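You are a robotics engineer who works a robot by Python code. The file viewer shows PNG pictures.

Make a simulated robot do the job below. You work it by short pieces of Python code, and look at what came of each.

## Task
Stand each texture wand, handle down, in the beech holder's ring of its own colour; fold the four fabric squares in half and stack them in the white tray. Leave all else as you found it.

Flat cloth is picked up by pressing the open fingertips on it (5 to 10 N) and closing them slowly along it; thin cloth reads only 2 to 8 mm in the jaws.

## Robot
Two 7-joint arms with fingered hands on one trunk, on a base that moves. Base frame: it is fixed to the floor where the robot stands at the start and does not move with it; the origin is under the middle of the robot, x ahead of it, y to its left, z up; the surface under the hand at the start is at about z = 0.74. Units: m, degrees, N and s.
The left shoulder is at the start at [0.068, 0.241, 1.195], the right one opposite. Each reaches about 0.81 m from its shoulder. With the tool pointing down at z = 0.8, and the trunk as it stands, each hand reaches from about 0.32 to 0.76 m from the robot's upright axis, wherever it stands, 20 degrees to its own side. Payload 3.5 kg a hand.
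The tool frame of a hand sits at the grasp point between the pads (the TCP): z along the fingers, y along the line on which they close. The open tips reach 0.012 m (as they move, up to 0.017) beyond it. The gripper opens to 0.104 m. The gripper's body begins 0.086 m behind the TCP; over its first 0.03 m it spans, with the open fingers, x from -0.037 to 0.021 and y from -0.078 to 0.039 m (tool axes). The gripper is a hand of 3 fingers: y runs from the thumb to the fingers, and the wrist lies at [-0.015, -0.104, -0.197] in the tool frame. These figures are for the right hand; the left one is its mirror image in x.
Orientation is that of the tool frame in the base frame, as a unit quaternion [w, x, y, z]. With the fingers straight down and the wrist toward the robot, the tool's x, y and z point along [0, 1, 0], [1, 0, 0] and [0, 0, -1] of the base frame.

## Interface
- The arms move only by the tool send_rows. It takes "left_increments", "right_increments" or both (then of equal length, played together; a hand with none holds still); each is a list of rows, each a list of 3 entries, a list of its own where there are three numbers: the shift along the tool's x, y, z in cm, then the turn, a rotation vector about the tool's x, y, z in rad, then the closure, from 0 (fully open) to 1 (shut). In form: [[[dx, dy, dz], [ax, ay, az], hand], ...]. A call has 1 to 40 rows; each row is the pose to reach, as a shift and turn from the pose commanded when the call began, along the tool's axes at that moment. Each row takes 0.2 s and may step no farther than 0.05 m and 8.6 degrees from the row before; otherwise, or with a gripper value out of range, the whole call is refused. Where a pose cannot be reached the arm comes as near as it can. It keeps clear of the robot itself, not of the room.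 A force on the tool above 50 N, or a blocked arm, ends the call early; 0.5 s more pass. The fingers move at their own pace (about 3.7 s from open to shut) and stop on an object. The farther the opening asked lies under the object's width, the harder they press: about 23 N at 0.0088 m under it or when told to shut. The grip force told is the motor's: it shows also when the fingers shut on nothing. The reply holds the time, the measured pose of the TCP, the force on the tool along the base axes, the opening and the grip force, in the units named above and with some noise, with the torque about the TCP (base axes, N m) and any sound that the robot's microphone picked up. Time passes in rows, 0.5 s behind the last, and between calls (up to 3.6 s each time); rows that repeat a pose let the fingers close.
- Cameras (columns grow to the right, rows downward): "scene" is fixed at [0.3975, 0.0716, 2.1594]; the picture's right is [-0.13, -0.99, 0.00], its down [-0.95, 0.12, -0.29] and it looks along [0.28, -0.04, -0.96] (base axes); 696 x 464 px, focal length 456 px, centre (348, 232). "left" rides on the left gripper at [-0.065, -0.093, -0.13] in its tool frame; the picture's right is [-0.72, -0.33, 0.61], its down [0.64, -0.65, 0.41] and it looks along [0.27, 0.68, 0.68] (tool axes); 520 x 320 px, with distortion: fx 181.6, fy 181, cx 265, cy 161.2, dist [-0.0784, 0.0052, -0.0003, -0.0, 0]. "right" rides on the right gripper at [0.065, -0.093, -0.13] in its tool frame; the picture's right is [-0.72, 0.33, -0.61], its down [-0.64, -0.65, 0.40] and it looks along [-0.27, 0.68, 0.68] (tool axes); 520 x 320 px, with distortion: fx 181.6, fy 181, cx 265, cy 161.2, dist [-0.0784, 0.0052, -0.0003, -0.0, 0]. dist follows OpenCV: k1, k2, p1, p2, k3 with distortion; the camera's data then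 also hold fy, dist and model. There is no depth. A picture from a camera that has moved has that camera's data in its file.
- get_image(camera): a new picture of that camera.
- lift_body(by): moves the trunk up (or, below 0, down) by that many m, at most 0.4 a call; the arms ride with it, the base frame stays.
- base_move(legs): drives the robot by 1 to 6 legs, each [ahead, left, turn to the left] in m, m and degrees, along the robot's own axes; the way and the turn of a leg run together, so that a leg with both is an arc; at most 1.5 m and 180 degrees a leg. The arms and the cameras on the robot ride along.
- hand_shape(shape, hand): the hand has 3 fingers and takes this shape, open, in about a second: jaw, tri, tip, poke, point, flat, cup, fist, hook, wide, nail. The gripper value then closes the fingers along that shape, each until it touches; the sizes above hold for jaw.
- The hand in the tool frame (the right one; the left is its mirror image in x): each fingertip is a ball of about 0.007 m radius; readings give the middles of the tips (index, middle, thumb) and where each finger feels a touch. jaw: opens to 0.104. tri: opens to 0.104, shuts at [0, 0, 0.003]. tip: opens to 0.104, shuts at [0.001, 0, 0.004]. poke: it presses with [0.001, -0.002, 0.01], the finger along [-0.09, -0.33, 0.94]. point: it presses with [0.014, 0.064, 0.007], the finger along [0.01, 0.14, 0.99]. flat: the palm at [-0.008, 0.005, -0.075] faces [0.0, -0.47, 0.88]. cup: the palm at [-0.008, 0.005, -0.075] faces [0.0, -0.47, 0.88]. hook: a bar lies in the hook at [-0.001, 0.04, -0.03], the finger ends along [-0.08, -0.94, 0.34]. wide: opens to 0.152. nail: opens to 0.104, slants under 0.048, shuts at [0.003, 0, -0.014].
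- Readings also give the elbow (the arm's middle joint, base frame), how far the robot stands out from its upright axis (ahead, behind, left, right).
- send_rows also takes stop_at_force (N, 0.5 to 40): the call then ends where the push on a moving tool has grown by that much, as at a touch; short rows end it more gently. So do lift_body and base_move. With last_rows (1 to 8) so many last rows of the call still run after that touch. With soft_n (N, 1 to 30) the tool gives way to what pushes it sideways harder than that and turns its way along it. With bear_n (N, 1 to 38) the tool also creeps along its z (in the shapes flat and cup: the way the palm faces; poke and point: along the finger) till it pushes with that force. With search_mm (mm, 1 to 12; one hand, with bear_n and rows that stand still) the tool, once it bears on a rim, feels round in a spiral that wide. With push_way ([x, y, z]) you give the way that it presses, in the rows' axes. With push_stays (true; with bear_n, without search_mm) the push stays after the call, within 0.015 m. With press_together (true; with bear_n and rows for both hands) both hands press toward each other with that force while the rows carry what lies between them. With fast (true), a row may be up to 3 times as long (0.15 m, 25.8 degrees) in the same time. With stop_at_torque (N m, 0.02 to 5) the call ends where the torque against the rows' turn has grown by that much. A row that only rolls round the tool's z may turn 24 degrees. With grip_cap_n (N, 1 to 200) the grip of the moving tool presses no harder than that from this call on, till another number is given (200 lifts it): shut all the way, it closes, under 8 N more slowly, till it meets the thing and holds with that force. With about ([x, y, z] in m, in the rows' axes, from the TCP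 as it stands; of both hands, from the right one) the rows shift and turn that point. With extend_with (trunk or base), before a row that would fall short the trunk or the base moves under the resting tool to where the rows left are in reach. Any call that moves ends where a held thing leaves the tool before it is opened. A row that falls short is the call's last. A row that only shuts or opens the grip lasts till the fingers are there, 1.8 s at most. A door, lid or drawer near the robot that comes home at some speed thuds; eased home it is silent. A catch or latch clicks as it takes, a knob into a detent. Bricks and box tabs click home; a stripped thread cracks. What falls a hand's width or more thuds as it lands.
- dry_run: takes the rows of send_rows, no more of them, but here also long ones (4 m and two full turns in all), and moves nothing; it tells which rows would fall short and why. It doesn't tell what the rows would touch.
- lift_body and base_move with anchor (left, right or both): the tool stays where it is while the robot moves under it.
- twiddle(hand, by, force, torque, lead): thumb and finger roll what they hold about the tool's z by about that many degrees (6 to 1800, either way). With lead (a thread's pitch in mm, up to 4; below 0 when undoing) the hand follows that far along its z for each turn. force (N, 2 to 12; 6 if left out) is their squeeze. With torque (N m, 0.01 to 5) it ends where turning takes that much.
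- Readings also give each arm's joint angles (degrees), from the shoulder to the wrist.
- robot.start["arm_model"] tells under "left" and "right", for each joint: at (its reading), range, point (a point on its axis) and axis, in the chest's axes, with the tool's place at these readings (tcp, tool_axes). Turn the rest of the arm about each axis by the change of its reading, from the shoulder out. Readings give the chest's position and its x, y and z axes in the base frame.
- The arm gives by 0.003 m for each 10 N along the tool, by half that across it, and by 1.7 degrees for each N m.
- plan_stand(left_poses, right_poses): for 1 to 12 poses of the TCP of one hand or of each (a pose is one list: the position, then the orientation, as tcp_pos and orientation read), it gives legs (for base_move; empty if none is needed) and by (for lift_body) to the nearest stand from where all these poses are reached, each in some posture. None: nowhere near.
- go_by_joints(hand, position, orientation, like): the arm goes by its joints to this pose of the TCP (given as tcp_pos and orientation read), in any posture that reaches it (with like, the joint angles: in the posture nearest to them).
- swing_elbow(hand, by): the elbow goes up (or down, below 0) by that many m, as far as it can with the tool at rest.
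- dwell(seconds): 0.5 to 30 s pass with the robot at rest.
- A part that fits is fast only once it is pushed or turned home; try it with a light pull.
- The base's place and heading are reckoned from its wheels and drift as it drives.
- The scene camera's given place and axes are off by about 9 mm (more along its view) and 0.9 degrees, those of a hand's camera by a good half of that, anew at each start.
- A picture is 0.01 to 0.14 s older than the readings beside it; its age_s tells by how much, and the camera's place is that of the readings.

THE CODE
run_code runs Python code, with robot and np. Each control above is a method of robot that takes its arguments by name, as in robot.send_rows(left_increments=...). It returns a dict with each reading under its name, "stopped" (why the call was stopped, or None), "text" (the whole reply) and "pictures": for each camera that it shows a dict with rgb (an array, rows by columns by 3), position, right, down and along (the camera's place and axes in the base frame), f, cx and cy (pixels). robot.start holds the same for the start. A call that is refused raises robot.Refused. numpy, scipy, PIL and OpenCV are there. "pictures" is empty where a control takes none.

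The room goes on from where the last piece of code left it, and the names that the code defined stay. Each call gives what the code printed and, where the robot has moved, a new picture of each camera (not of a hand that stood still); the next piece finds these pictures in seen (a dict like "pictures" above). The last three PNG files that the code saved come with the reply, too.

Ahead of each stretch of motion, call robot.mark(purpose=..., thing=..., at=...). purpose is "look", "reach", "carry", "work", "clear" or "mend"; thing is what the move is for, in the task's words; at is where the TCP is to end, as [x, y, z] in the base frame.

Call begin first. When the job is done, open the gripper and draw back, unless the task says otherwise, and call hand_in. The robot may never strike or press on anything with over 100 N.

Request:
begin()

```text
The code runs in /workdir/runs/start0.
time_s: 0.0
left_tcp_pos: [0.4608, 0.1641, 0.9461]
left_orientation: [0.0, 0.707, 0.707, 0.0]
left_contact_force: [0.0, 0.0, 0.0]
left_moment: [0.0, 0.0, 0.0]
left_finger_gap: 0.1037
left_gripper_force: 0.1
left_shape: jaw
left_fingertips: [[-0.006, 0.0591, 0.0023], [0.0112, 0.0593, 0.0039], [0.0001, -0.0592, 0.0015]]
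left_joint angles: [57.1, 42.2, -55.3, 129.8, 33.7, -98.1, 65.1]
left_elbow: [0.26, 0.426, 1.051]
right_tcp_pos: [0.4586, -0.1642, 0.8741]
right_orientation: [-0.001, 0.708, 0.706, -0.001]
right_contact_force: [0.0, 0.0, 0.0]
right_moment: [0.0, 0.0, 0.0]
right_finger_gap: 0.1036
right_gripper_force: 0.0
right_shape: jaw
right_fingertips: [[0.0056, 0.0573, 0.0036], [-0.0111, 0.0595, 0.0043], [-0.0011, -0.059, 0.0018]]
right_joint angles: [22.8, 18.4, -26.0, 125.4, 5.8, -97.7, 31.9]
right_elbow: [0.168, -0.324, 0.921]
trunk travel left (down, up): [-0.291, 0.463]
robot x, y, heading: [0.001, 0.0009, -0.1]
stands out: [0.54, 0.24, 0.5, 0.39]
chest position: [0.0484, -0.0, 1.1973]
chest axes: [[0.9909, 0.0, -0.1344], [0.0, 1.0, 0.0], [0.1344, 0.0, 0.9909]]
at 0 s; pictures: scene, right, left
```

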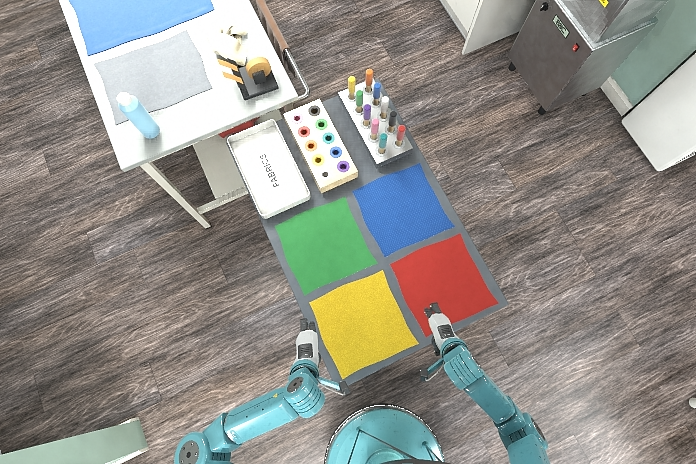

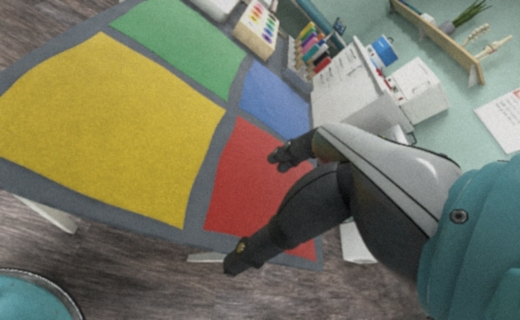

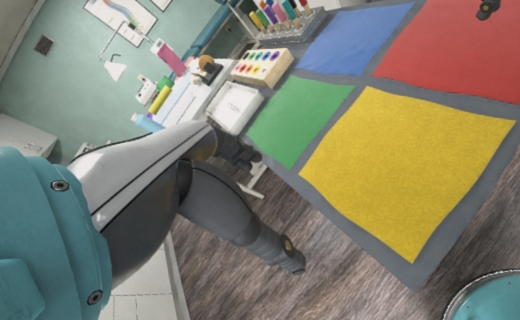

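```python
import numpy as np, cv2
from PIL import Image
S=robot.start
print(S.keys())
for k,v in S['pictures'].items():
    print(k,{a:(b if a!='rgb' else b.shape) for a,b in v.items()})
print(S['arm_model'])
im=S['pictures']['scene']['rgb']
def crop(im,x0,y0,x1,y1,s,name):
    Image.fromarray(im[y0:y1,x0:x1]).resize(((x1-x0)*s,(y1-y0)*s),Image.BICUBIC).save(name)
crop(im,220,55,440,230,6,'a.png')
crop(im,220,140,520,400,4,'b.png')
```

```text
dict_keys(['stopped', 'text', 'time_s', 'left_tcp_pos', 'left_orientation', 'left_contact_force', 'left_moment', 'left_finger_gap', 'left_gripper_force', 'left_shape', 'left_fingertips', 'left_joint angles', 'left_elbow', 'right_tcp_pos', 'right_orientation', 'right_contact_force', 'right_moment', 'right_finger_gap', 'right_gripper_force', 'right_shape', 'right_fingertips', 'right_joint angles', 'right_elbow', 'trunk travel left (down, up)', 'robot x, y, heading', 'stands out', 'chest position', 'chest axes', 'pictures', 'arm_model'])
scene {'position': array([0.3975, 0.0716, 2.1594]), 'right': array([-0.128 , -0.9918,  0.    ]), 'down': array([-0.9501,  0.1226, -0.2869]), 'along': array([ 0.2846, -0.0367, -0.958 ]), 'f': 456.5, 'cx': 348.0, 'cy': 232.0, 'age_s': 0.113, 'rgb': (464, 696, 3)}
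right {'position': array([ 0.3665, -0.0976,  1.0044]), 'right': array([ 0.3268, -0.7198,  0.6124]), 'down': array([-0.6544, -0.6399, -0.403 ]), 'along': array([ 0.682 , -0.2691, -0.6801]), 'f': 181.6, 'cx': 265.0, 'cy': 161.2, 'fy': 181.0, 'dist': array([-0.0784,  0.0052, -0.0003, -0.    ,  0.    ]), 'model': 'radial', 'age_s': 0.11, 'rgb': (320, 520, 3)}
left {'position': array([0.3675, 0.0989, 1.0764]), 'right': array([-0.3246, -0.7198, -0.6136]), 'down': array([-0.6527,  0.64  , -0.4055]), 'along': array([ 0.6846,  0.2689, -0.6775]), 'f': 181.6, 'cx': 265.0, 'cy': 161.2, 'fy': 181.0, 'dist': array([-0.0784,  0.0052, -0.0003, -0.    ,  0.    ]), 'model': 'radial', 'age_s': 0.103, 'rgb': (320, 520, 3)}
{'left': {'at': [57.07, 42.2, -55.28, 129.8, 33.69, -98.13, 65.12], 'range': [[-66.0, 170.0], [-23.0, 147.0], [-147.0, 147.0], [2.0, 144.0], [-164.0, 164.0], [-115.0, 115.0], [-172.0, 172.0]], 'point': [[0.02, 0.1735, 0.0], [0.02, 0.2405, 0.0], [0.0763, 0.3013, -0.0364], [0.2297, 0.4256, -0.1164], [0.2751, 0.3493, -0.0868], [0.3122, 0.1793, -0.0122], [0.351, 0.1793, -0.0512]], 'axis': [[0.0, -1.0, 0.0], [0.5437, 0.0, 0.8393], [-0.6217, -0.6717, 0.4027], [-0.1258, -0.4219, -0.8979], [-0.196, 0.8978, -0.3944], [-0.6441, -0.4212, -0.6386], [-0.7043, 0.0007, 0.7099]], 'slides': [False, False, False, False, False, False, False], 'tcp': [0.4424, 0.164, -0.1935], 'tool_axes': [[0.0002, 1.0, -0.0008], [0.9908, -0.0001, 0.1353], [0.1353, -0.0008, -0.9908]]}, 'right': {'at': [22.77, 18.43, -25.99, 125.4, 5.8, -97.7, 31.87], 'range': [[-66.0, 170.0], [-23.0, 147.0], [-147.0, 147.0], [2.0, 144.0], [-164.0, 164.0], [-115.0, 115.0], [-172.0, 172.0]], 'point': [[0.02, -0.1735, 0.0], [0.02, -0.2405, 0.0], [0.0532, -0.2691, -0.0792], [0.1561, -0.3239, -0.2575], [0.2245, -0.2779, -0.2132],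 [0.3204, -0.1791, -0.0833], [0.359, -0.1791, -0.1225]], 'axis': [[0.0, -1.0, 0.0], [-0.9221, 0.0, -0.387], [0.3671, -0.3161, -0.8748], [0.2941, -0.8528, 0.4315], [0.5066, 0.522, 0.6862], [0.3745, -0.8501, 0.3702], [0.7017, -0.0012, -0.7125]], 'slides': [False, False, False, False, False, False, False], 'tcp': [0.4499, -0.1642, -0.2651], 'tool_axes': [[0.0021, 1.0, 0.0004], [0.9913, -0.0021, 0.1316], [0.1316, 0.0001, -0.9913]]}}
at 0 s; pictures: a.png, b.png
```

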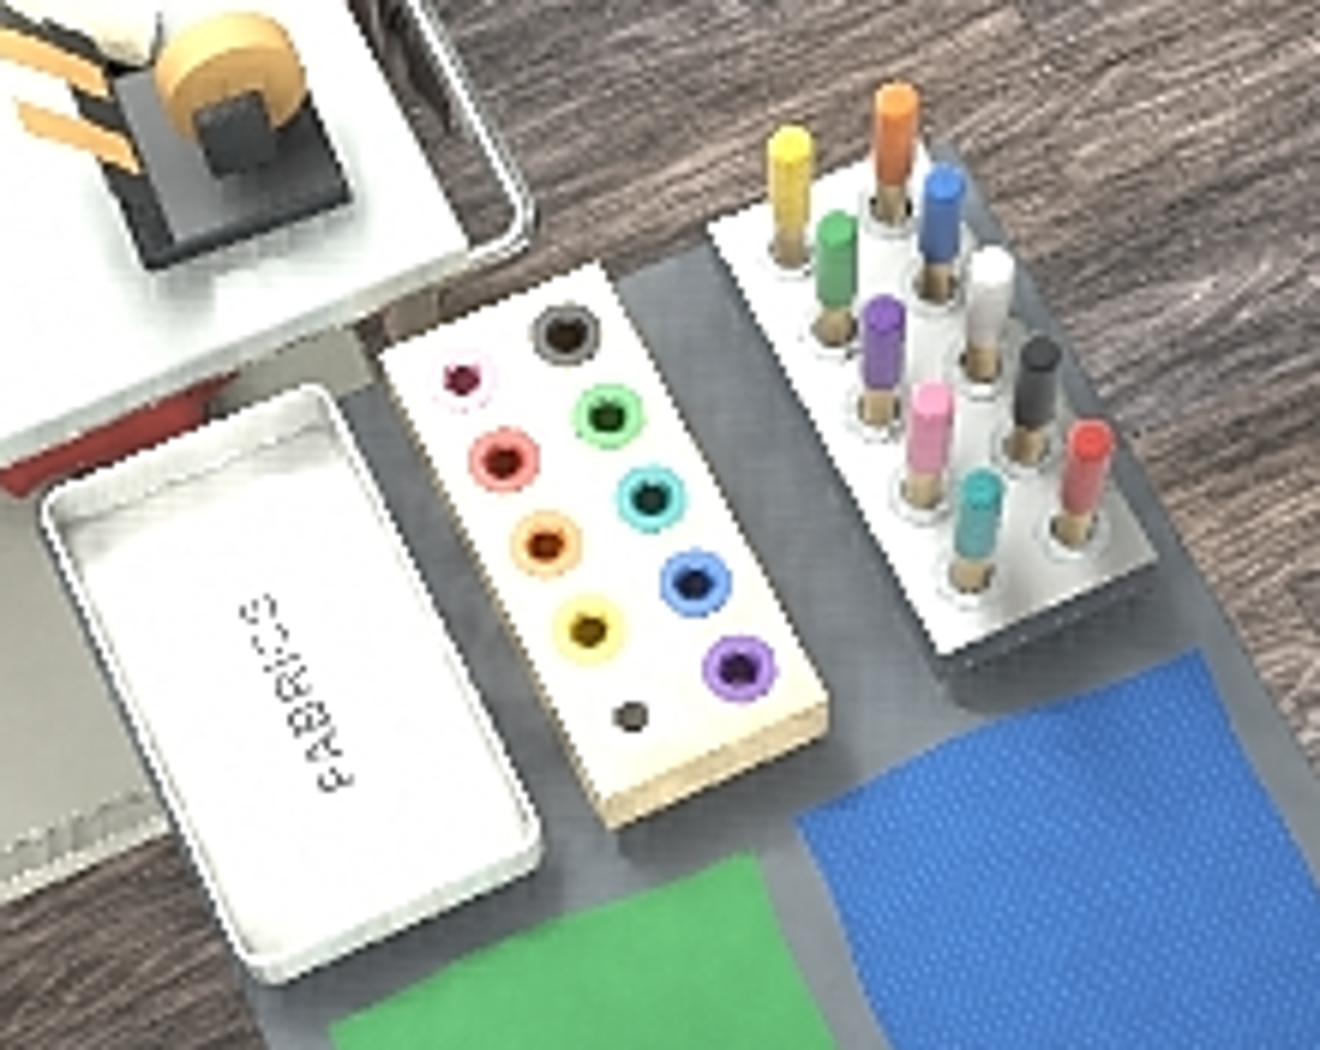

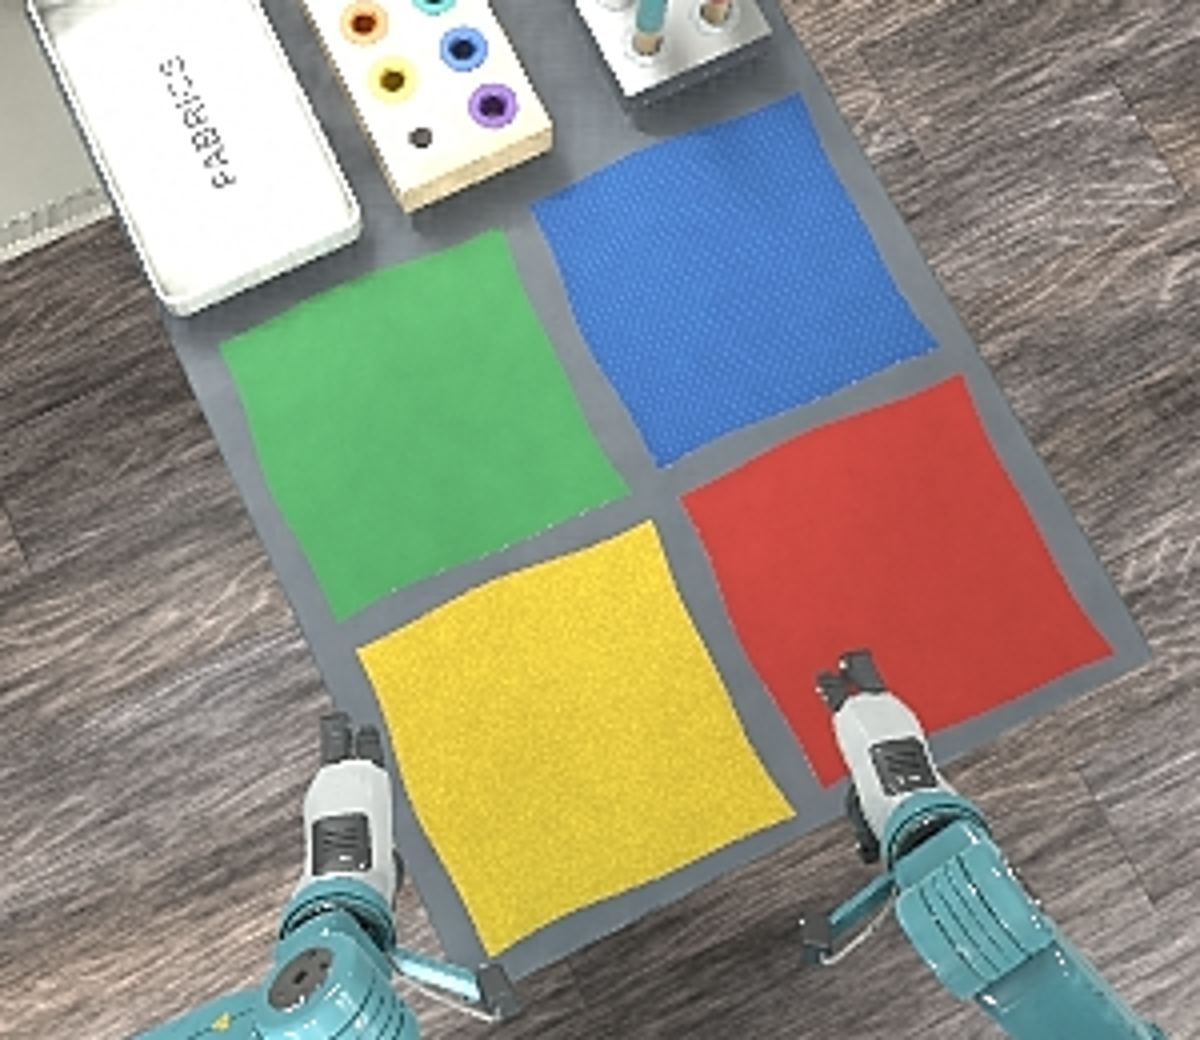

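```python
from scipy.spatial.transform import Rotation as Rot
np.set_printoptions(precision=4,suppress=True,linewidth=160)
def ray(c,u,v):
    if 'dist' in c:
        K=np.array([[c['f'],0,c['cx']],[0,c['fy'],c['cy']],[0,0,1]])
        x,y=cv2.undistortPointsIter(np.array([[[u,v]]],float),K,np.array(c['dist'],float),None,None,(3,100,1e-9))[0,0]
    else:
        x,y=(u-c['cx'])/c['f'],(v-c['cy'])/c['f']
    d=x*c['right']+y*c['down']+c['along']
    return d/np.linalg.norm(d)
def bp(c,u,v,z):
    d=ray(c,u,v); return c['position']+d*(z-c['position'][2])/d[2]
def proj(c,p):
    q=np.asarray(p)-c['position']
    x,y,z=q@c['right'],q@c['down'],q@c['along']
    x/=z;y/=z
    if 'dist' in c:
        k=c['dist'];r=x*x+y*y
        s=1+k[0]*r+k[1]*r*r+k[4]*r**3
        xx=x*s+2*k[2]*x*y+k[3]*(r+2*x*x); yy=y*s+k[2]*(r+2*y*y)+2*k[3]*x*y
        return np.array([c['f']*xx+c['cx'],c['fy']*yy+c['cy']])
    return np.array([c['f']*x+c['cx'],c['f']*y+c['cy']])
def tri(obs):
    A=np.zeros((3,3));b=np.zeros(3)
    for c,u,v in obs:
        d=ray(c,u,v);M=np.eye(3)-np.outer(d,d);A+=M;b+=M@c['position']
    p=np.linalg.solve(A,b)
    return p,[np.round(proj(c,p)-(u,v),1) for c,u,v in obs]
P0=S['pictures']; sc0=P0['scene']
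def B(x,y): return (220+x/4-.5,140+y/4-.5)
def A(x,y): return (220+x/6-.5,55+y/6-.5)
cl={'green':[(220,345),(503,229),(630,493),(340,622)],'blue':[(531,206),(801,93),(938,347),(661,469)],
'yellow':[(357,650),(654,519),(796,815),(494,957)],'red':[(680,497),(963,375),(1113,653),(826,789)]}
for k,v in cl.items():
    p=np.array([bp(sc0,*B(*q),0.74) for q in v]);print(k,p[:,:2].tolist(),np.linalg.norm(p-np.roll(p,1,0),axis=1))
print('table',bp(sc0,*B(1152,661),.74),bp(sc0,*B(490,990),.74),bp(sc0,*A(940,147),.74),bp(sc0,*B(165,320),.74))
print('tray',[bp(sc0,*A(*q),.77) for q in [(35,500),(320,378),(548,845),(265,980)]])
print('holder',[bp(sc0,*A(*q),.79) for q in [(381,355),(597,262),(828,700),(604,797)]])
print('rack',[bp(sc0,*A(*q),.79) for q in [(707,222),(915,135),(1158,553),(940,652)]])
crop(P0['left']['rgb'],180,0,420,180,5,'a.png')
crop(P0['right']['rgb'],160,0,400,180,5,'b.png')
crop(sc0['rgb'],0,0,696,464,2,'c.png')
```

```text
green [[0.8709203416094788, 0.25207464964694193], [0.9415955075594182, 0.010640363691456316], [0.70607595131718, -0.06121205444344935], [0.6332292321043159, 0.17792541088450042]] [0.249  0.2516 0.2462 0.25  ]
blue [[0.9589374003822222, -0.015103104937658055], [1.0317204439631733, -0.2561868113690399], [0.7943629203160849, -0.3277856058953723], [0.722309341506615, -0.08862456357503762]] [0.2478 0.2518 0.2479 0.2498]
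yellow [[0.6098681945300717, 0.1670415470584377], [0.6827926072905866, -0.07698783534734213], [0.44346965204449607, -0.1493243894482542], [0.3712475308339083, 0.08994684854391805]] [0.2508 0.2547 0.25   0.2499]
red [[0.6977698519939278, -0.1001535519054996], [0.7683795598096238, -0.34327227068515226], [0.5325226899230359, -0.4141258607112252], [0.45949263916586897, -0.17521621929404205]] [0.2498 0.2532 0.2463 0.2498]
table [ 0.5226 -0.4427  0.74  ] [0.3487 0.0958 0.74  ] [ 1.3777 -0.1573  0.74  ] [0.8981 0.2949 0.74  ]
tray [array([1.1936, 0.3877, 0.77  ]), array([1.2505, 0.2219, 0.77  ]), array([0.9493, 0.1224, 0.77  ]), array([0.8919, 0.2805, 0.77  ])]
holder [array([1.2485, 0.1843, 0.79  ]), array([1.2927, 0.0565, 0.79  ]), array([ 1.0058, -0.0381,  0.79  ]), array([0.965 , 0.0889, 0.79  ])]
rack [array([ 1.3108, -0.0091,  0.79  ]), array([ 1.353, -0.136,  0.79 ]), array([ 1.07  , -0.2309,  0.79  ]), array([ 1.0262, -0.1026,  0.79  ])]
at 0 s; pictures: a.png, b.png, c.png
```

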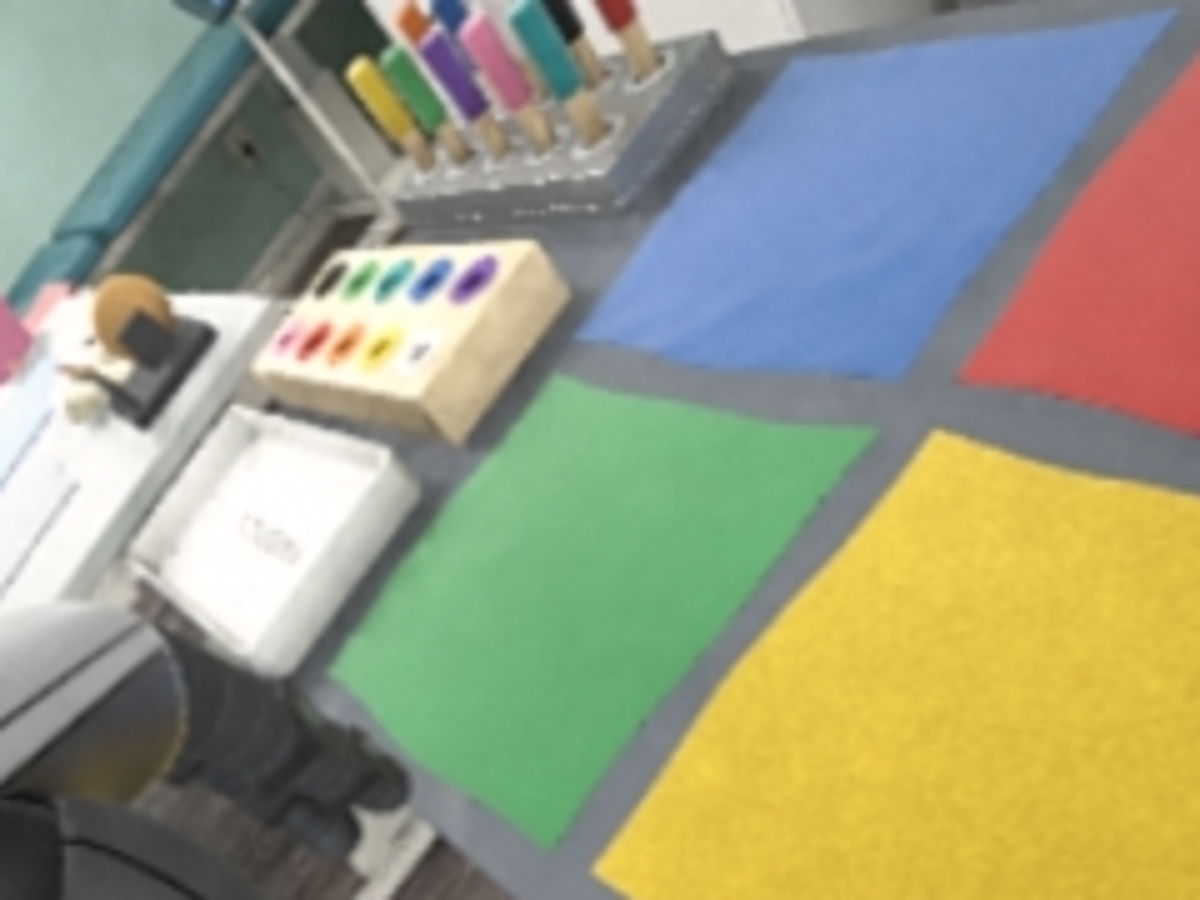

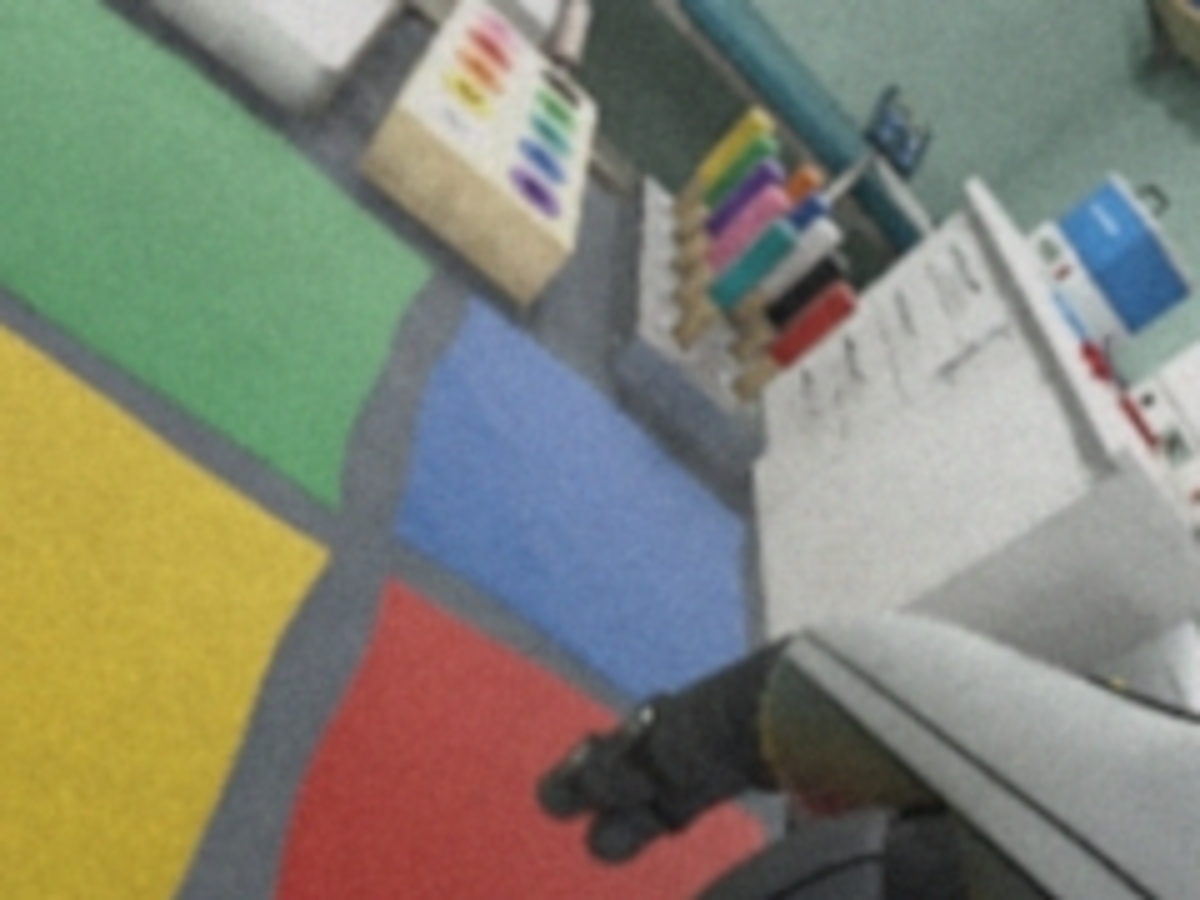

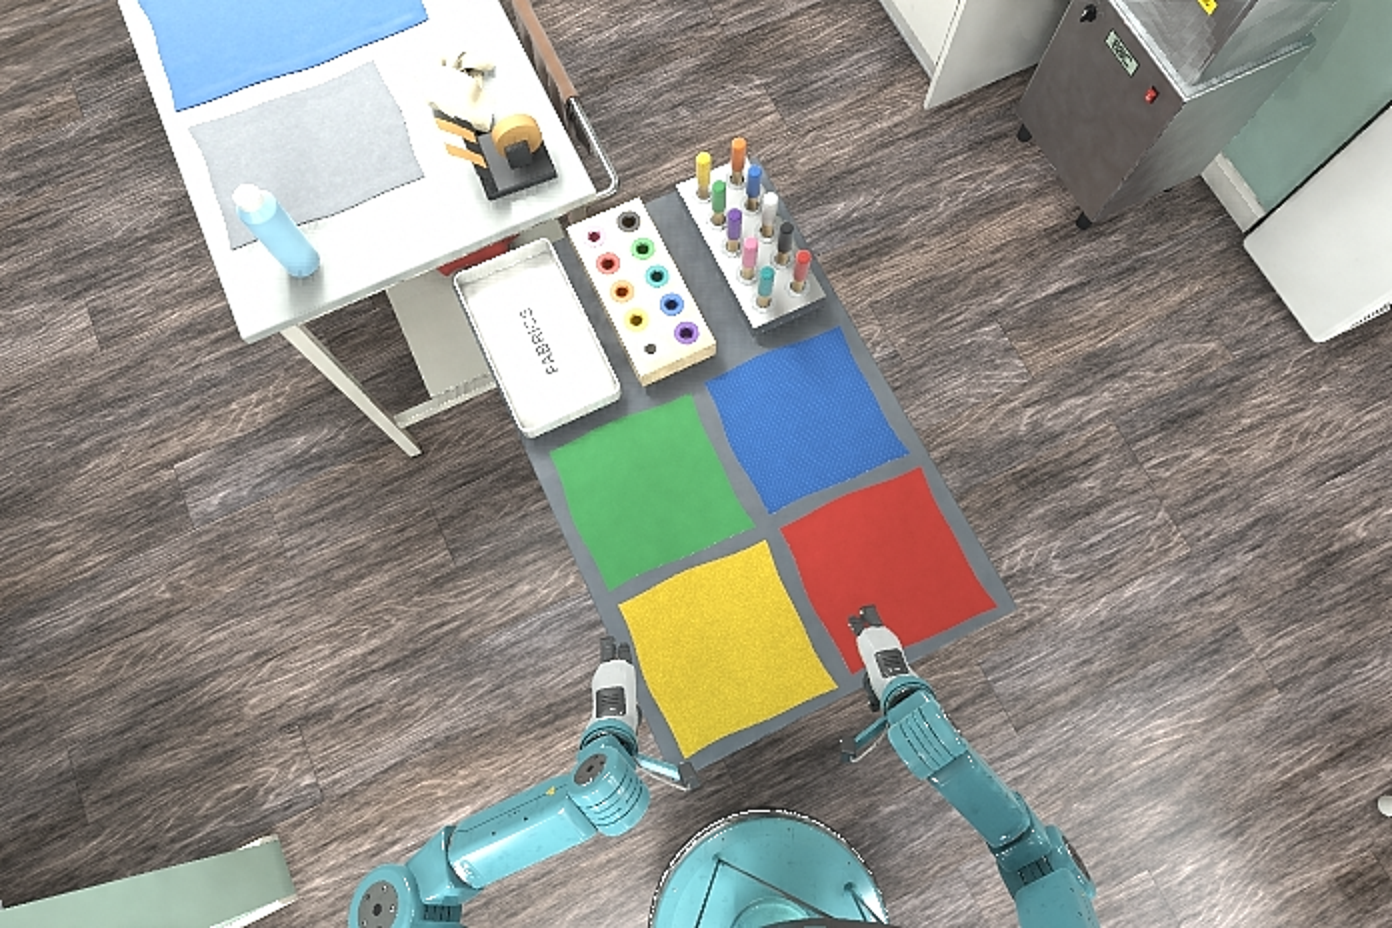

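```python
crop(P0['left']['rgb'],0,0,520,320,3,'a.png')
crop(P0['right']['rgb'],0,0,520,320,3,'b.png')
def C(x,y): return (x/2-.5,y/2-.5)
for n,q,z in [('wt foot',(417,456),0),('wt corner',(243,340),.8),('wt corner',(243,340),.9),('wt corner2',(595,195),.8),('wt corner2',(595,195),.9),('cab',(928,108),0),('steel',(1022,140),0),('steel',(1085,225),0),('steel top',(1183,98),.8),('fridge',(1318,340),.85),('fridge',(1243,240),.85),('green',(278,838),.8),('green',(297,898),0),('base',(770,810),.3),('base',(652,910),.3),('base',(886,910),.3),('r',(1385,803),0)]:
    print(n,bp(sc0,*C(*q),z))
L0,R0=P0['left'],P0['right']
def LA(x,y): return (180+x/5-.5,y/5-.5)
def RA(x,y): return (160+x/5-.5,y/5-.5)
print(tri([(sc0,*B(630,493)),(L0,*LA(879,428)),(R0,*RA(338,512))]))
print(tri([(sc0,*B(503,229)),(L0,*LA(556,373)),(R0,*RA(433,270))]))
print(tri([(sc0,*B(680,497)),(L0,*LA(957,380)),(R0,*RA(392,578))]))
print('holder top corner',tri([(sc0,*A(828,700)),(L0,*LA(533,240)),(R0,*RA(572,250))]))
print('purple ring',tri([(sc0,*A(739,668)),(L0,*LA(474,279)),(R0,*RA(536,192))]))
print('teal top',tri([(sc0,*A(980,487)),(L0,*LA(527,8)),(R0,*RA(786,232))]))
print('yellow top',tri([(sc0,*A(791,143)),(L0,*LA(358,68)),(R0,*RA(762,118))]))
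print('teal hole',tri([(sc0,*A(968,578)),(L0,*LA(597,135)),(R0,*RA(688,337))]))
```

```text
wt foot [1.1508 0.6735 0.    ]
wt corner [1.1053 0.7222 0.8   ]
wt corner [1.0532 0.6743 0.9   ]
wt corner2 [1.3003 0.1305 0.8   ]
wt corner2 [1.2339 0.1262 0.9   ]
cab [ 1.9899 -0.7851  0.    ]
steel [ 1.8539 -1.0219  0.    ]
steel [ 1.5718 -1.1283  0.    ]
steel top [ 1.3628 -0.9188  0.8   ]
fridge [ 0.8644 -0.9661  0.85  ]
fridge [ 1.0501 -0.9024  0.85  ]
green [0.3408 0.664  0.8   ]
green [0.1806 0.9716 0.    ]
base [ 0.2499 -0.0499  0.3   ]
base [0.1059 0.1934 0.3   ]
base [ 0.0503 -0.2371  0.3   ]
r [ 0.0656 -1.4273  0.    ]
(array([ 0.7074, -0.0611,  0.7289]), [array([-0.3,  0.3]), array([-0.3,  0.6]), array([1.3, 0.2])])
(array([0.9439, 0.0106, 0.7325]), [array([-0.1,  0.1]), array([0.1, 0.9]), array([ 1.1, -0.2])])
(array([ 0.6991, -0.0996,  0.728 ]), [array([-0.6,  0.4]), array([-0.6,  0.4]), array([1.4, 0.6])])
holder top corner (array([ 1.0097, -0.0397,  0.7807]), [array([0.2, 0. ]), array([0.1, 0.9]), array([ 0.7, -0.5])])
purple ring (array([1.0349, 0.0047, 0.7805]), [array([ 0.7, -0. ]), array([-0.2,  1.1]), array([ 0.6, -0.5])])
teal top (array([ 1.0786, -0.1322,  0.8701]), [array([1.7, 0.3]), array([-1.2,  1.6]), array([ 0.4, -0.3])])
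yellow top (array([ 1.2986, -0.0614,  0.8721]), [array([ 1.7, -0. ]), array([-0.5,  1.5]), array([ 0.5, -0.6])])
teal hole (array([ 1.0754, -0.132 ,  0.7747]), [array([ 1.6, -0.1]), array([-0.4,  0.6]), array([-0.5, -0.8])])
at 0 s; pictures: a.png, b.png
```

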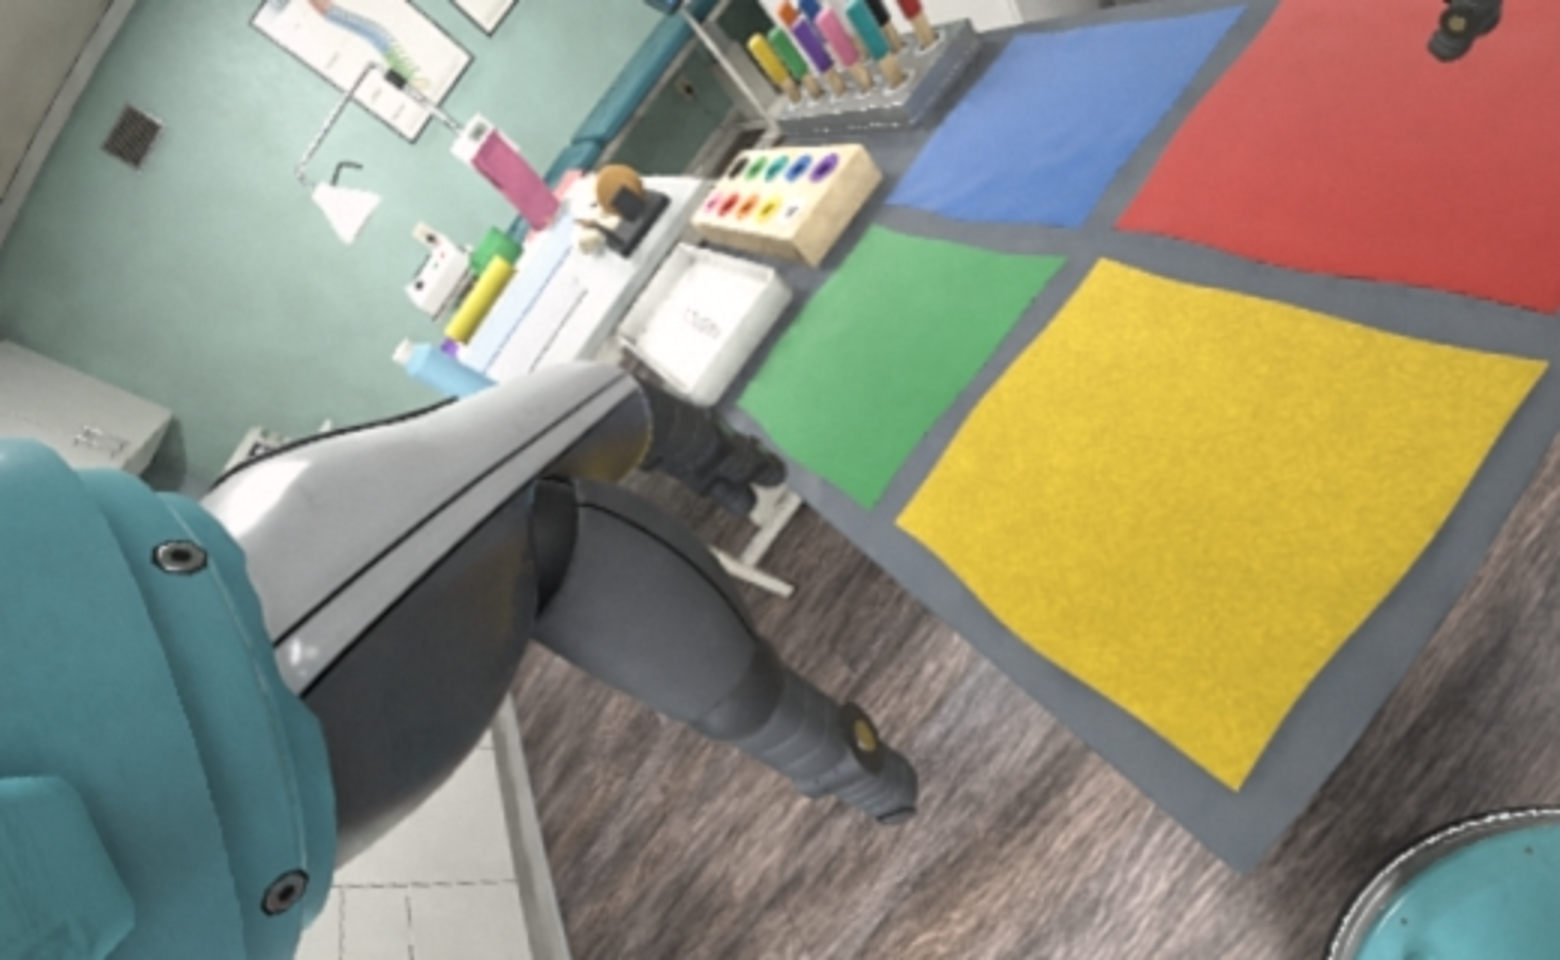

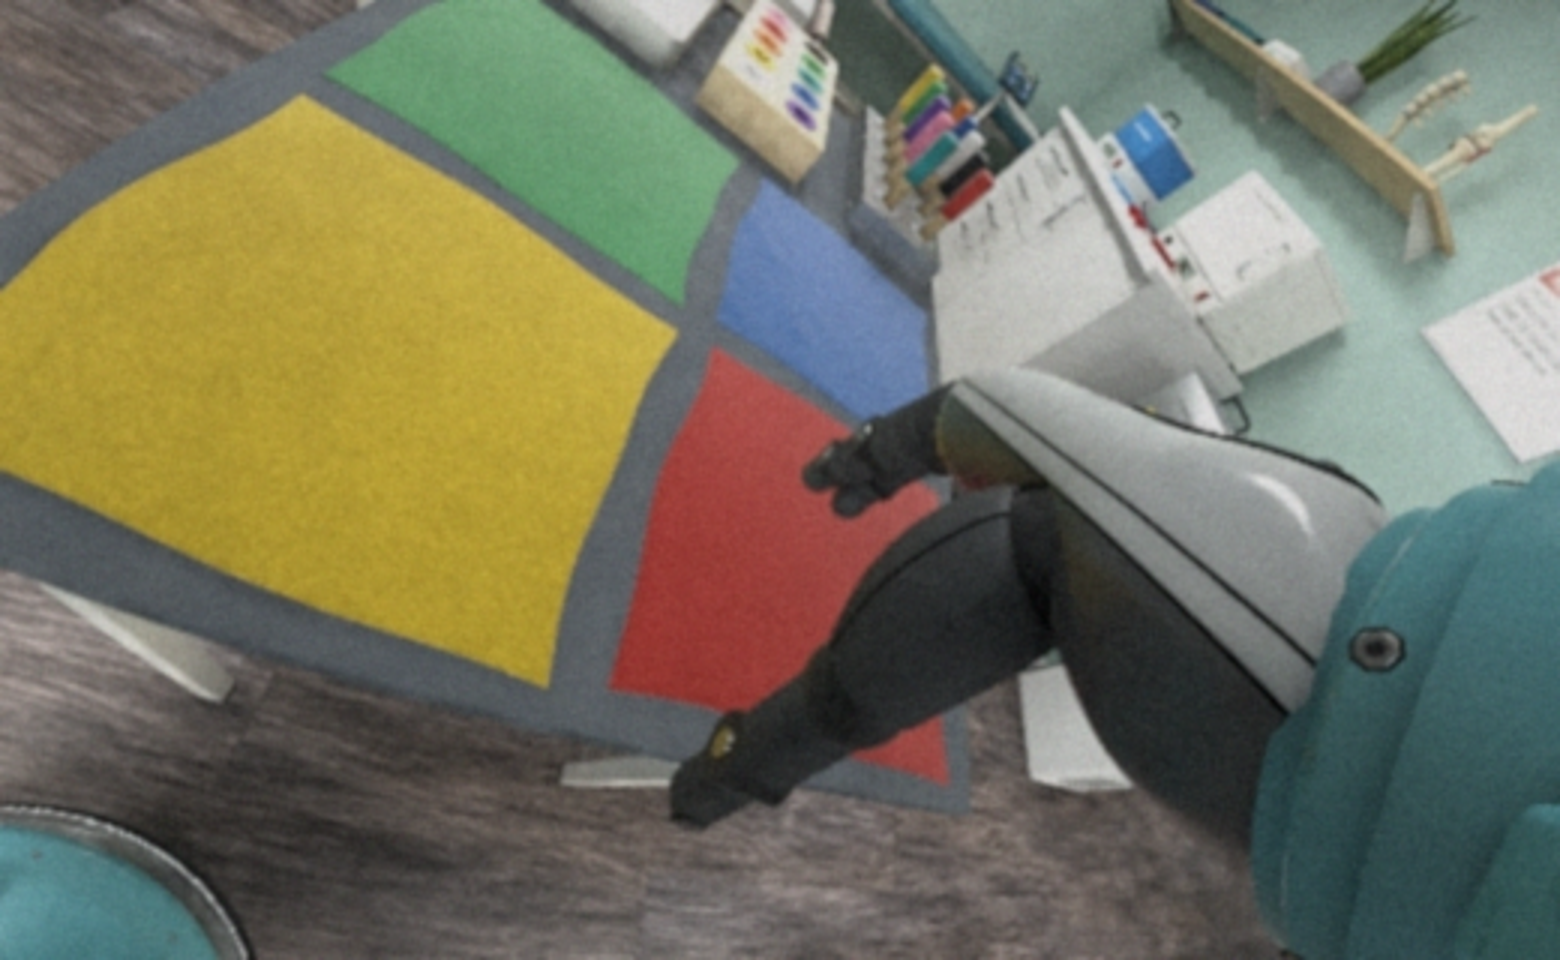

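```python
def R3(x,y): return (x/3-.5,y/3-.5)
print('legs',bp(R0,*R3(222,697),0),bp(R0,*R3(565,775),0),'wt foot',bp(L0,*R3(790,593),0))
O=np.array([0.5226,-0.4427]);th=np.radians(18.0)
U=np.array([np.cos(th),np.sin(th)]);W=np.array([-np.sin(th),np.cos(th)])
def uw(p): return np.array([(p[:2]-O)@U,(p[:2]-O)@W])
for p in [bp(R0,*R3(222,697),0),bp(R0,*R3(565,775),0),bp(L0,*R3(790,593),0)]: print(uw(p))
p,e=tri([(sc0,*C(595,195)),(L0,*LA(283,298))]);print('wt corner',p,e,uw(p))
p,e=tri([(sc0,*C(248,196)),(L0,*R3(398,352))]);print('bottle top',p,e,uw(p))
p,e=tri([(sc0,*C(1243,240)),(R0,*R3(1020,672))]);print('bin',p,e,uw(p))
p,e=tri([(sc0,*C(1318,340)),(R0,*R3(1032,778))]);print('bin',p,e,uw(p))
q=[0,.7071,.7071,0]
for x in [.7,.74,.78,.82,.86,.9,.95]:
    r=robot.plan_stand(left_poses=[[x,.24,.86]+q,[x,.24,1.0]+q])
    print(x,r['text'])
```

```text
legs [0.3699 0.0954 0.    ] [ 0.5154 -0.3596  0.    ] wt foot [1.1678 0.6795 0.    ]
[0.0211 0.5589]
[0.0188 0.0813]
[0.9604 0.8679]
wt corner [1.3074 0.1215 0.7889] [array([ 2.7, -0.3]), array([-1.4,  1.4])] [0.9208 0.2941]
bottle top [1.2344 0.6205 0.997 ] [array([ 1.2, -0.7]), array([-0.5,  0.7])] [1.0055 0.7912]
bin [ 1.4946 -1.5965 -0.0671] [array([2.7, 1.8]), array([-0.6, -1.6])] [ 0.5679 -1.3976]
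bin [ 1.1721 -1.7068 -0.0697] [array([3.4, 3.2]), array([-0.6, -2.6])] [ 0.2271 -1.4029]
0.7 legs: [[0.075, 0.0, 0.0]]
by: 0.0
0.74 legs: [[0.075, 0.0, 0.0]]
by: -0.1
0.78 legs: [[0.15, -0.075, 0.0]]
by: -0.1
0.82 legs: [[0.15, -0.075, 0.0], [0.0, 0.0, -15.0]]
by: 0.0
0.86 legs: [[0.225, -0.15, 0.0]]
by: -0.1
0.9 legs: [[0.225, -0.15, 0.0], [0.0, 0.0, -15.0]]
by: -0.1
0.95 legs: [[0.45, 0.375, 0.0], [0.0, 0.0, -15.0]]
by: 0.0
at 0 s; pictures: scene
```

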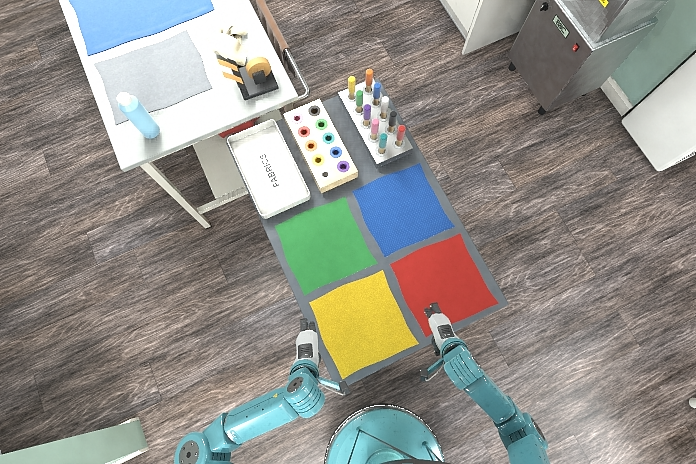

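```python
from scipy.optimize import least_squares
rings0={'pink':(461,378),'red':(504,460),'orange':(546,544),'yellow':(589,630),'white':(631,716),'black':(566,334),'green':(608,415),'teal':(651,498),'blue':(695,582),'purple':(739,668)}
tops0={'yellow':(791,143),'green':(837,226),'purple':(884,311),'pink':(932,397),'teal':(980,486),'orange':(897,99),'blue':(944,180),'white':(991,264),'black':(1040,352),'red':(1090,438)}
RG={k:bp(sc0,*A(*v),.783) for k,v in rings0.items()}
TP={k:bp(sc0,*A(*v),.872) for k,v in tops0.items()}
for k in RG: print(k,'ring',uw(RG[k]),'wand',uw(TP[k]))
AM=S['arm_model']
def fk(hand,q):
    m=AM[hand];R=np.eye(3);t=np.zeros(3);pts=[]
    for i in range(7):
        a=np.array(m['axis'][i]);a=a/np.linalg.norm(a);p=np.array(m['point'][i])
        pts.append(R@p+t)
        Ri=Rot.from_rotvec(a*np.radians(q[i]-m['at'][i])).as_matrix()
        t=t+R@(p-Ri@p);R=R@Ri
    return R@np.array(m['tcp'])+t,R@np.array(m['tool_axes']).T,pts
def ik(hand,p,R,chest,q0=None):
    cp,cR=chest
    pc=cR.T@(p-cp);Rc=cR.T@R
    rg=np.array(AM[hand]['range']);q0=np.array(AM[hand]['at'] if q0 is None else q0,float)
    def f(q):
        a,b,_=fk(hand,q)
        return np.r_[(a-pc)*1000,Rot.from_matrix(b@Rc.T).as_rotvec()*200,(q-q0)*.002]
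    s=least_squares(f,np.clip(q0,rg[:,0]+4,rg[:,1]-4),bounds=(rg[:,0]+3,rg[:,1]-3),max_nfev=60)
    return s.x,np.linalg.norm(s.fun[:6])
def Rdown(yaw): return Rot.from_euler('z',yaw,degrees=True).as_matrix()@np.array([[0,1,0],[1,0,0],[0,0,-1.]])
ch0=(np.array(S['chest position']),np.array(S['chest axes']).T)
def chest_at(u,w,h,ch=ch0):
    Rz=Rot.from_euler('z',h+18,degrees=True).as_matrix();b=np.r_[O+u*U+w*W,0]
    return b+Rz@ch[0],Rz@ch[1]
for st in [(.55,.80,-90),(.55,.80,-100),(.55,.80,-110),(.6,.82,-110)]:
    ch=chest_at(*st);print(st)
    for p in [TP['orange'],TP['red'],RG['pink'],RG['white']]:
        for z in (.85,1.0):
            q,e=ik('left',np.r_[p[:2],z],Rdown(18-90),ch)
            print('  ',uw(p),z,np.round(q),round(e,1),uw(ch[0]+ch[1]@fk('left',q)[2][3]))
```

```text
pink ring [0.8554 0.336 ] wand [0.6855 0.1276]
red ring [0.7974 0.3349] wand [0.6281 0.0632]
orange ring [0.7395 0.3348] wand [0.8588 0.0634]
yellow ring [0.6815 0.3348] wand [0.8584 0.128 ]
white ring [0.6248 0.3352] wand [0.7441 0.0633]
black ring [0.8557 0.2706] wand [0.6851 0.0638]
green ring [0.7982 0.2704] wand [0.8007 0.1279]
teal ring [0.7404 0.2702] wand [0.6277 0.1282]
blue ring [0.6829 0.2698] wand [0.8017 0.0629]
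purple ring [0.6254 0.2698] wand [0.7429 0.1279]
(0.55, 0.8, -90)
   [0.8588 0.0634] 0.85 [ 78.  11. -34.  11.  40. -42.  -7.] 4.6 [0.8331 0.4419]
   [0.8588 0.0634] 1.0 [ 87.  21. -49.  35.  49. -65.   7.] 0.0 [0.8808 0.4449]
   [0.6281 0.0632] 0.85 [ 81.  -9. -76.  11.  52. -41.  31.] 14.4 [0.7167 0.4484]
   [0.6281 0.0632] 1.0 [ 95. -10. -63.  11.  49. -58.  24.] 0.1 [0.7143 0.4386]
   [0.8554 0.336 ] 0.85 [ 35.  65. -47. 121.  33. -63.  55.] 0.0 [1.0561 0.6482]
   [0.8554 0.336 ] 1.0 [ 43.  62. -24. 129.  52. -90.  45.] 0.0 [1.0507 0.6225]
   [0.6248 0.3352] 0.85 [ 52.  26. -68. 115.  16. -93.  71.] 0.0 [0.9009 0.5284]
   [0.6248 0.3352] 1.0 [  72.   25.  -62.  123.   38. -110.   74.] 0.0 [0.8933 0.4699]
(0.55, 0.8, -100)
   [0.8588 0.0634] 0.85 [ 61.  34. -33.  48.  40. -55.   9.] 0.0 [0.8913 0.4469]
   [0.8588 0.0634] 1.0 [ 76.  42. -43.  59.  49. -72.  15.] 0.0 [0.9218 0.4346]
   [0.6281 0.0632] 0.85 [ 76.  16. -71.  44.  41. -55.  45.] 0.0 [0.7826 0.4064]
   [0.6281 0.0632] 1.0 [ 86.  20. -62.  56.  43. -74.  41.] 0.0 [0.8013 0.393 ]
   [0.8554 0.336 ] 0.85 [ 42.  87. -66. 128.  27. -52.  76.] 0.0 [1.064  0.6052]
   [0.8554 0.336 ] 1.0 [ 11.  56.  17. 137.  50. -99.  37.] 0.0 [1.0192 0.6121]
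   [0.6248 0.3352] 0.85 [ 46.  38. -64. 125.  15. -95.  77.] 0.0 [0.9105 0.4974]
   [0.6248 0.3352] 1.0 [  71.   39.  -61.  133.   42. -112.   82.] 0.0 [0.9007 0.4337]
(0.55, 0.8, -110)
   [0.8588 0.0634] 0.85 [ 43.  47. -16.  64.  40. -60.  13.] 0.0 [0.9074 0.4455]
   [0.8588 0.0634] 1.0 [ 61.  59. -29.  73.  51. -75.  19.] 0.0 [0.9375 0.4274]
   [0.6281 0.0632] 0.85 [ 62.  32. -50.  65.  30. -65.  47.] 0.0 [0.81   0.3923]
   [0.6281 0.0632] 1.0 [ 76.  37. -51.  74.  39. -83.  44.] 0.0 [0.8214 0.3686]
   [0.8554 0.336 ] 0.85 [ 34. 103. -72. 133.  14. -43.  98.] 0.0 [1.038  0.5609]
   [0.8554 0.336 ] 1.0 [-39.  61.  61. 141.  60. -85.  42.] 3.5 [1.0395 0.6379]
   [0.6248 0.3352] 0.85 [ 40.  51. -60. 133.  16. -96.  85.] 0.0 [0.9179 0.4641]
   [0.6248 0.3352] 1.0 [ 127.   53. -121.  141.   60.  -83.  110.] 4.8 [0.9028 0.4049]
(0.6, 0.82, -110)
   [0.8588 0.0634] 0.85 [ 50.  42. -22.  60.  35. -60.  17.] 0.0 [0.9236 0.4431]
   [0.8588 0.0634] 1.0 [ 66.  51. -32.  69.  45. -77.  21.] 0.0 [0.9499 0.4227]
   [0.6281 0.0632] 0.85 [ 69.  23. -57.  50.  31. -61.  47.] 0.0 [0.8022 0.3967]
   [0.6281 0.0632] 1.0 [ 82.  27. -56.  60.  38. -79.  45.] 0.0 [0.819  0.3768]
   [0.8554 0.336 ] 0.85 [ 43.  93. -73. 133.  21. -55.  91.] 0.0 [1.0821 0.5567]
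   [0.8554 0.336 ] 1.0 [-25.  71.  43. 141.  56. -87.  55.] 4.1 [1.0853 0.5972]
   [0.6248 0.3352] 0.85 [ 45.  41. -62. 125.  15. -99.  83.] 0.0 [0.916  0.4637]
   [0.6248 0.3352] 1.0 [  81.   45.  -71.  133.   48. -109.   94.] 0.0 [0.91  0.396]
at 0 s; pictures: none, as the robot has not moved
```

```python
LOG=[]   # all pictures with labels
LOG.append(('start',P0))
def leg_to(cur,tgt):
    # cur,tgt = (x,y,heading deg); constant-twist leg
    a=np.radians(cur[2]);dth=np.radians(tgt[2]-cur[2]);d=np.array(tgt[:2])-np.array(cur[:2])
    b=a+dth/2;v=np.array([np.cos(b)*d[0]+np.sin(b)*d[1],-np.sin(b)*d[0]+np.cos(b)*d[1]])
    if abs(dth)>1e-6: v*=(dth/2)/np.sin(dth/2)
    return [float(v[0]),float(v[1]),float(np.degrees(dth))]
def st(u,w,h): return (*(O+u*U+w*W),h+18)
t1=st(.10,.94,-82)
lg=leg_to(S['robot x, y, heading'],t1);print(t1,lg)
robot.mark(purpose='reach',thing='texture wands',at=[float(TP['teal'][0]),float(TP['teal'][1]),.95])
r=robot.base_move(legs=[lg]);print(r['text'])
```

```text
(np.float64(0.3272296769170648), np.float64(0.482194824754939), -64) [0.02223875045015839, 0.6122982402959091, -63.89999999999999]
time_s: 3.6
left_tcp_pos: [0.6569, 0.1054, 0.9461]
left_orientation: [0.0, 0.976, 0.217, -0.001]
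left_contact_force: [1.3, -0.3, 0.7]
left_moment: [0.1, 0.18, -0.09]
left_finger_gap: 0.1037
left_gripper_force: 0.1
left_shape: jaw
left_fingertips: [[-0.006, 0.0591, 0.0023], [0.0112, 0.0593, 0.0039], [0.0001, -0.0592, 0.0015]]
left_joint angles: [57.1, 42.2, -55.3, 129.8, 33.7, -98.1, 65.1]
left_elbow: [0.808, 0.398, 1.051]
right_tcp_pos: [0.3589, -0.0321, 0.8741]
right_orientation: [-0.002, 0.976, 0.216, 0.0]
right_contact_force: [0.7, 0.4, -0.3]
right_moment: [-0.03, 0.07, -0.07]
right_finger_gap: 0.1036
right_gripper_force: 0.1
right_shape: jaw
right_fingertips: [[0.0056, 0.0573, 0.0036], [-0.0111, 0.0595, 0.0043], [-0.0011, -0.059, 0.0018]]
right_joint angles: [22.8, 18.4, -26.0, 125.4, 5.8, -97.7, 31.9]
right_elbow: [0.091, 0.162, 0.921]
trunk travel left (down, up): [-0.291, 0.463]
robot x, y, heading: [0.3133, 0.4499, -64.9]
stands out: [0.54, 0.24, 0.5, 0.39]
chest position: [0.3332, 0.409, 1.1973]
chest axes: [[0.4212, -0.8969, -0.1344], [0.9051, 0.4251, -0.0003], [0.0574, -0.1215, 0.9909]]
cut short: leg 1
at 4 s; pictures: scene, right, left
```

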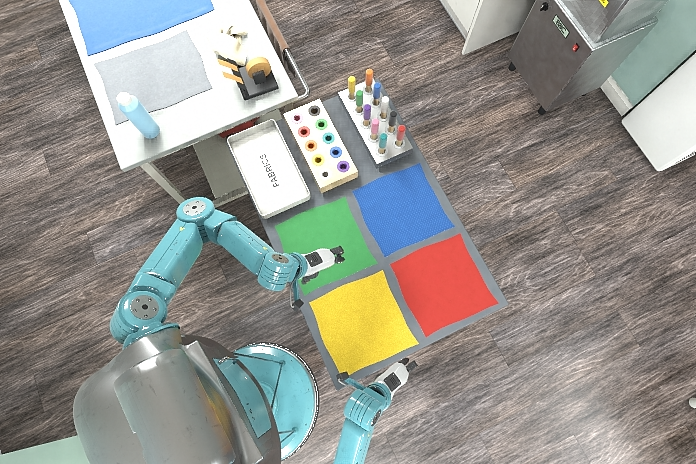

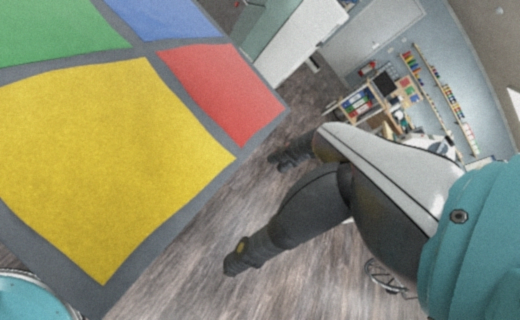

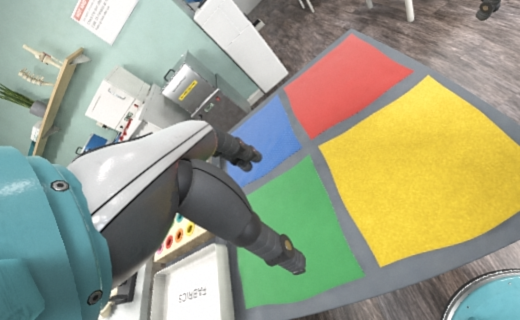

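```python
print(r['stopped'],[k for k in r if k not in S])
LOG.append(('drive1',dict(seen)))
def Rq(q): return Rot.from_quat([q[1],q[2],q[3],q[0]]).as_matrix()
def overlay(c,pts,box,s,name,rad=2):
    x0,y0,x1,y1=box
    im=np.array(Image.fromarray(c['rgb'][y0:y1,x0:x1]).resize(((x1-x0)*s,(y1-y0)*s),Image.BICUBIC))
    for p in pts:
        u,v=proj(c,p); cv2.circle(im,(int(round((u-x0+.5)*s-.5)),int(round((v-y0+.5)*s-.5))),rad,(255,0,255),-1)
    Image.fromarray(im).save(name)
def tips(r,h): return [np.array(r[h+'_tcp_pos'])+Rq(r[h+'_orientation'])@np.array(t) for t in r[h+'_fingertips']]
b=r['robot x, y, heading']
circ=[np.array([b[0]+.24*np.cos(a),b[1]+.24*np.sin(a),.3]) for a in np.linspace(0,6.28,40)]
overlay(seen['scene'],tips(r,'left')+tips(r,'right')+circ,(160,180,460,464),4,'a.png')
b=S['robot x, y, heading']
circ=[np.array([b[0]+.24*np.cos(a),b[1]+.24*np.sin(a),.3]) for a in np.linspace(0,6.28,40)]
overlay(sc0,tips(S,'left')+tips(S,'right')+circ,(260,280,500,464),4,'b.png')
print(uw(np.array(r['robot x, y, heading'])))
```

```text
None ['cut short']
[0.0768 0.9136]
at 4 s; pictures: a.png, b.png
```

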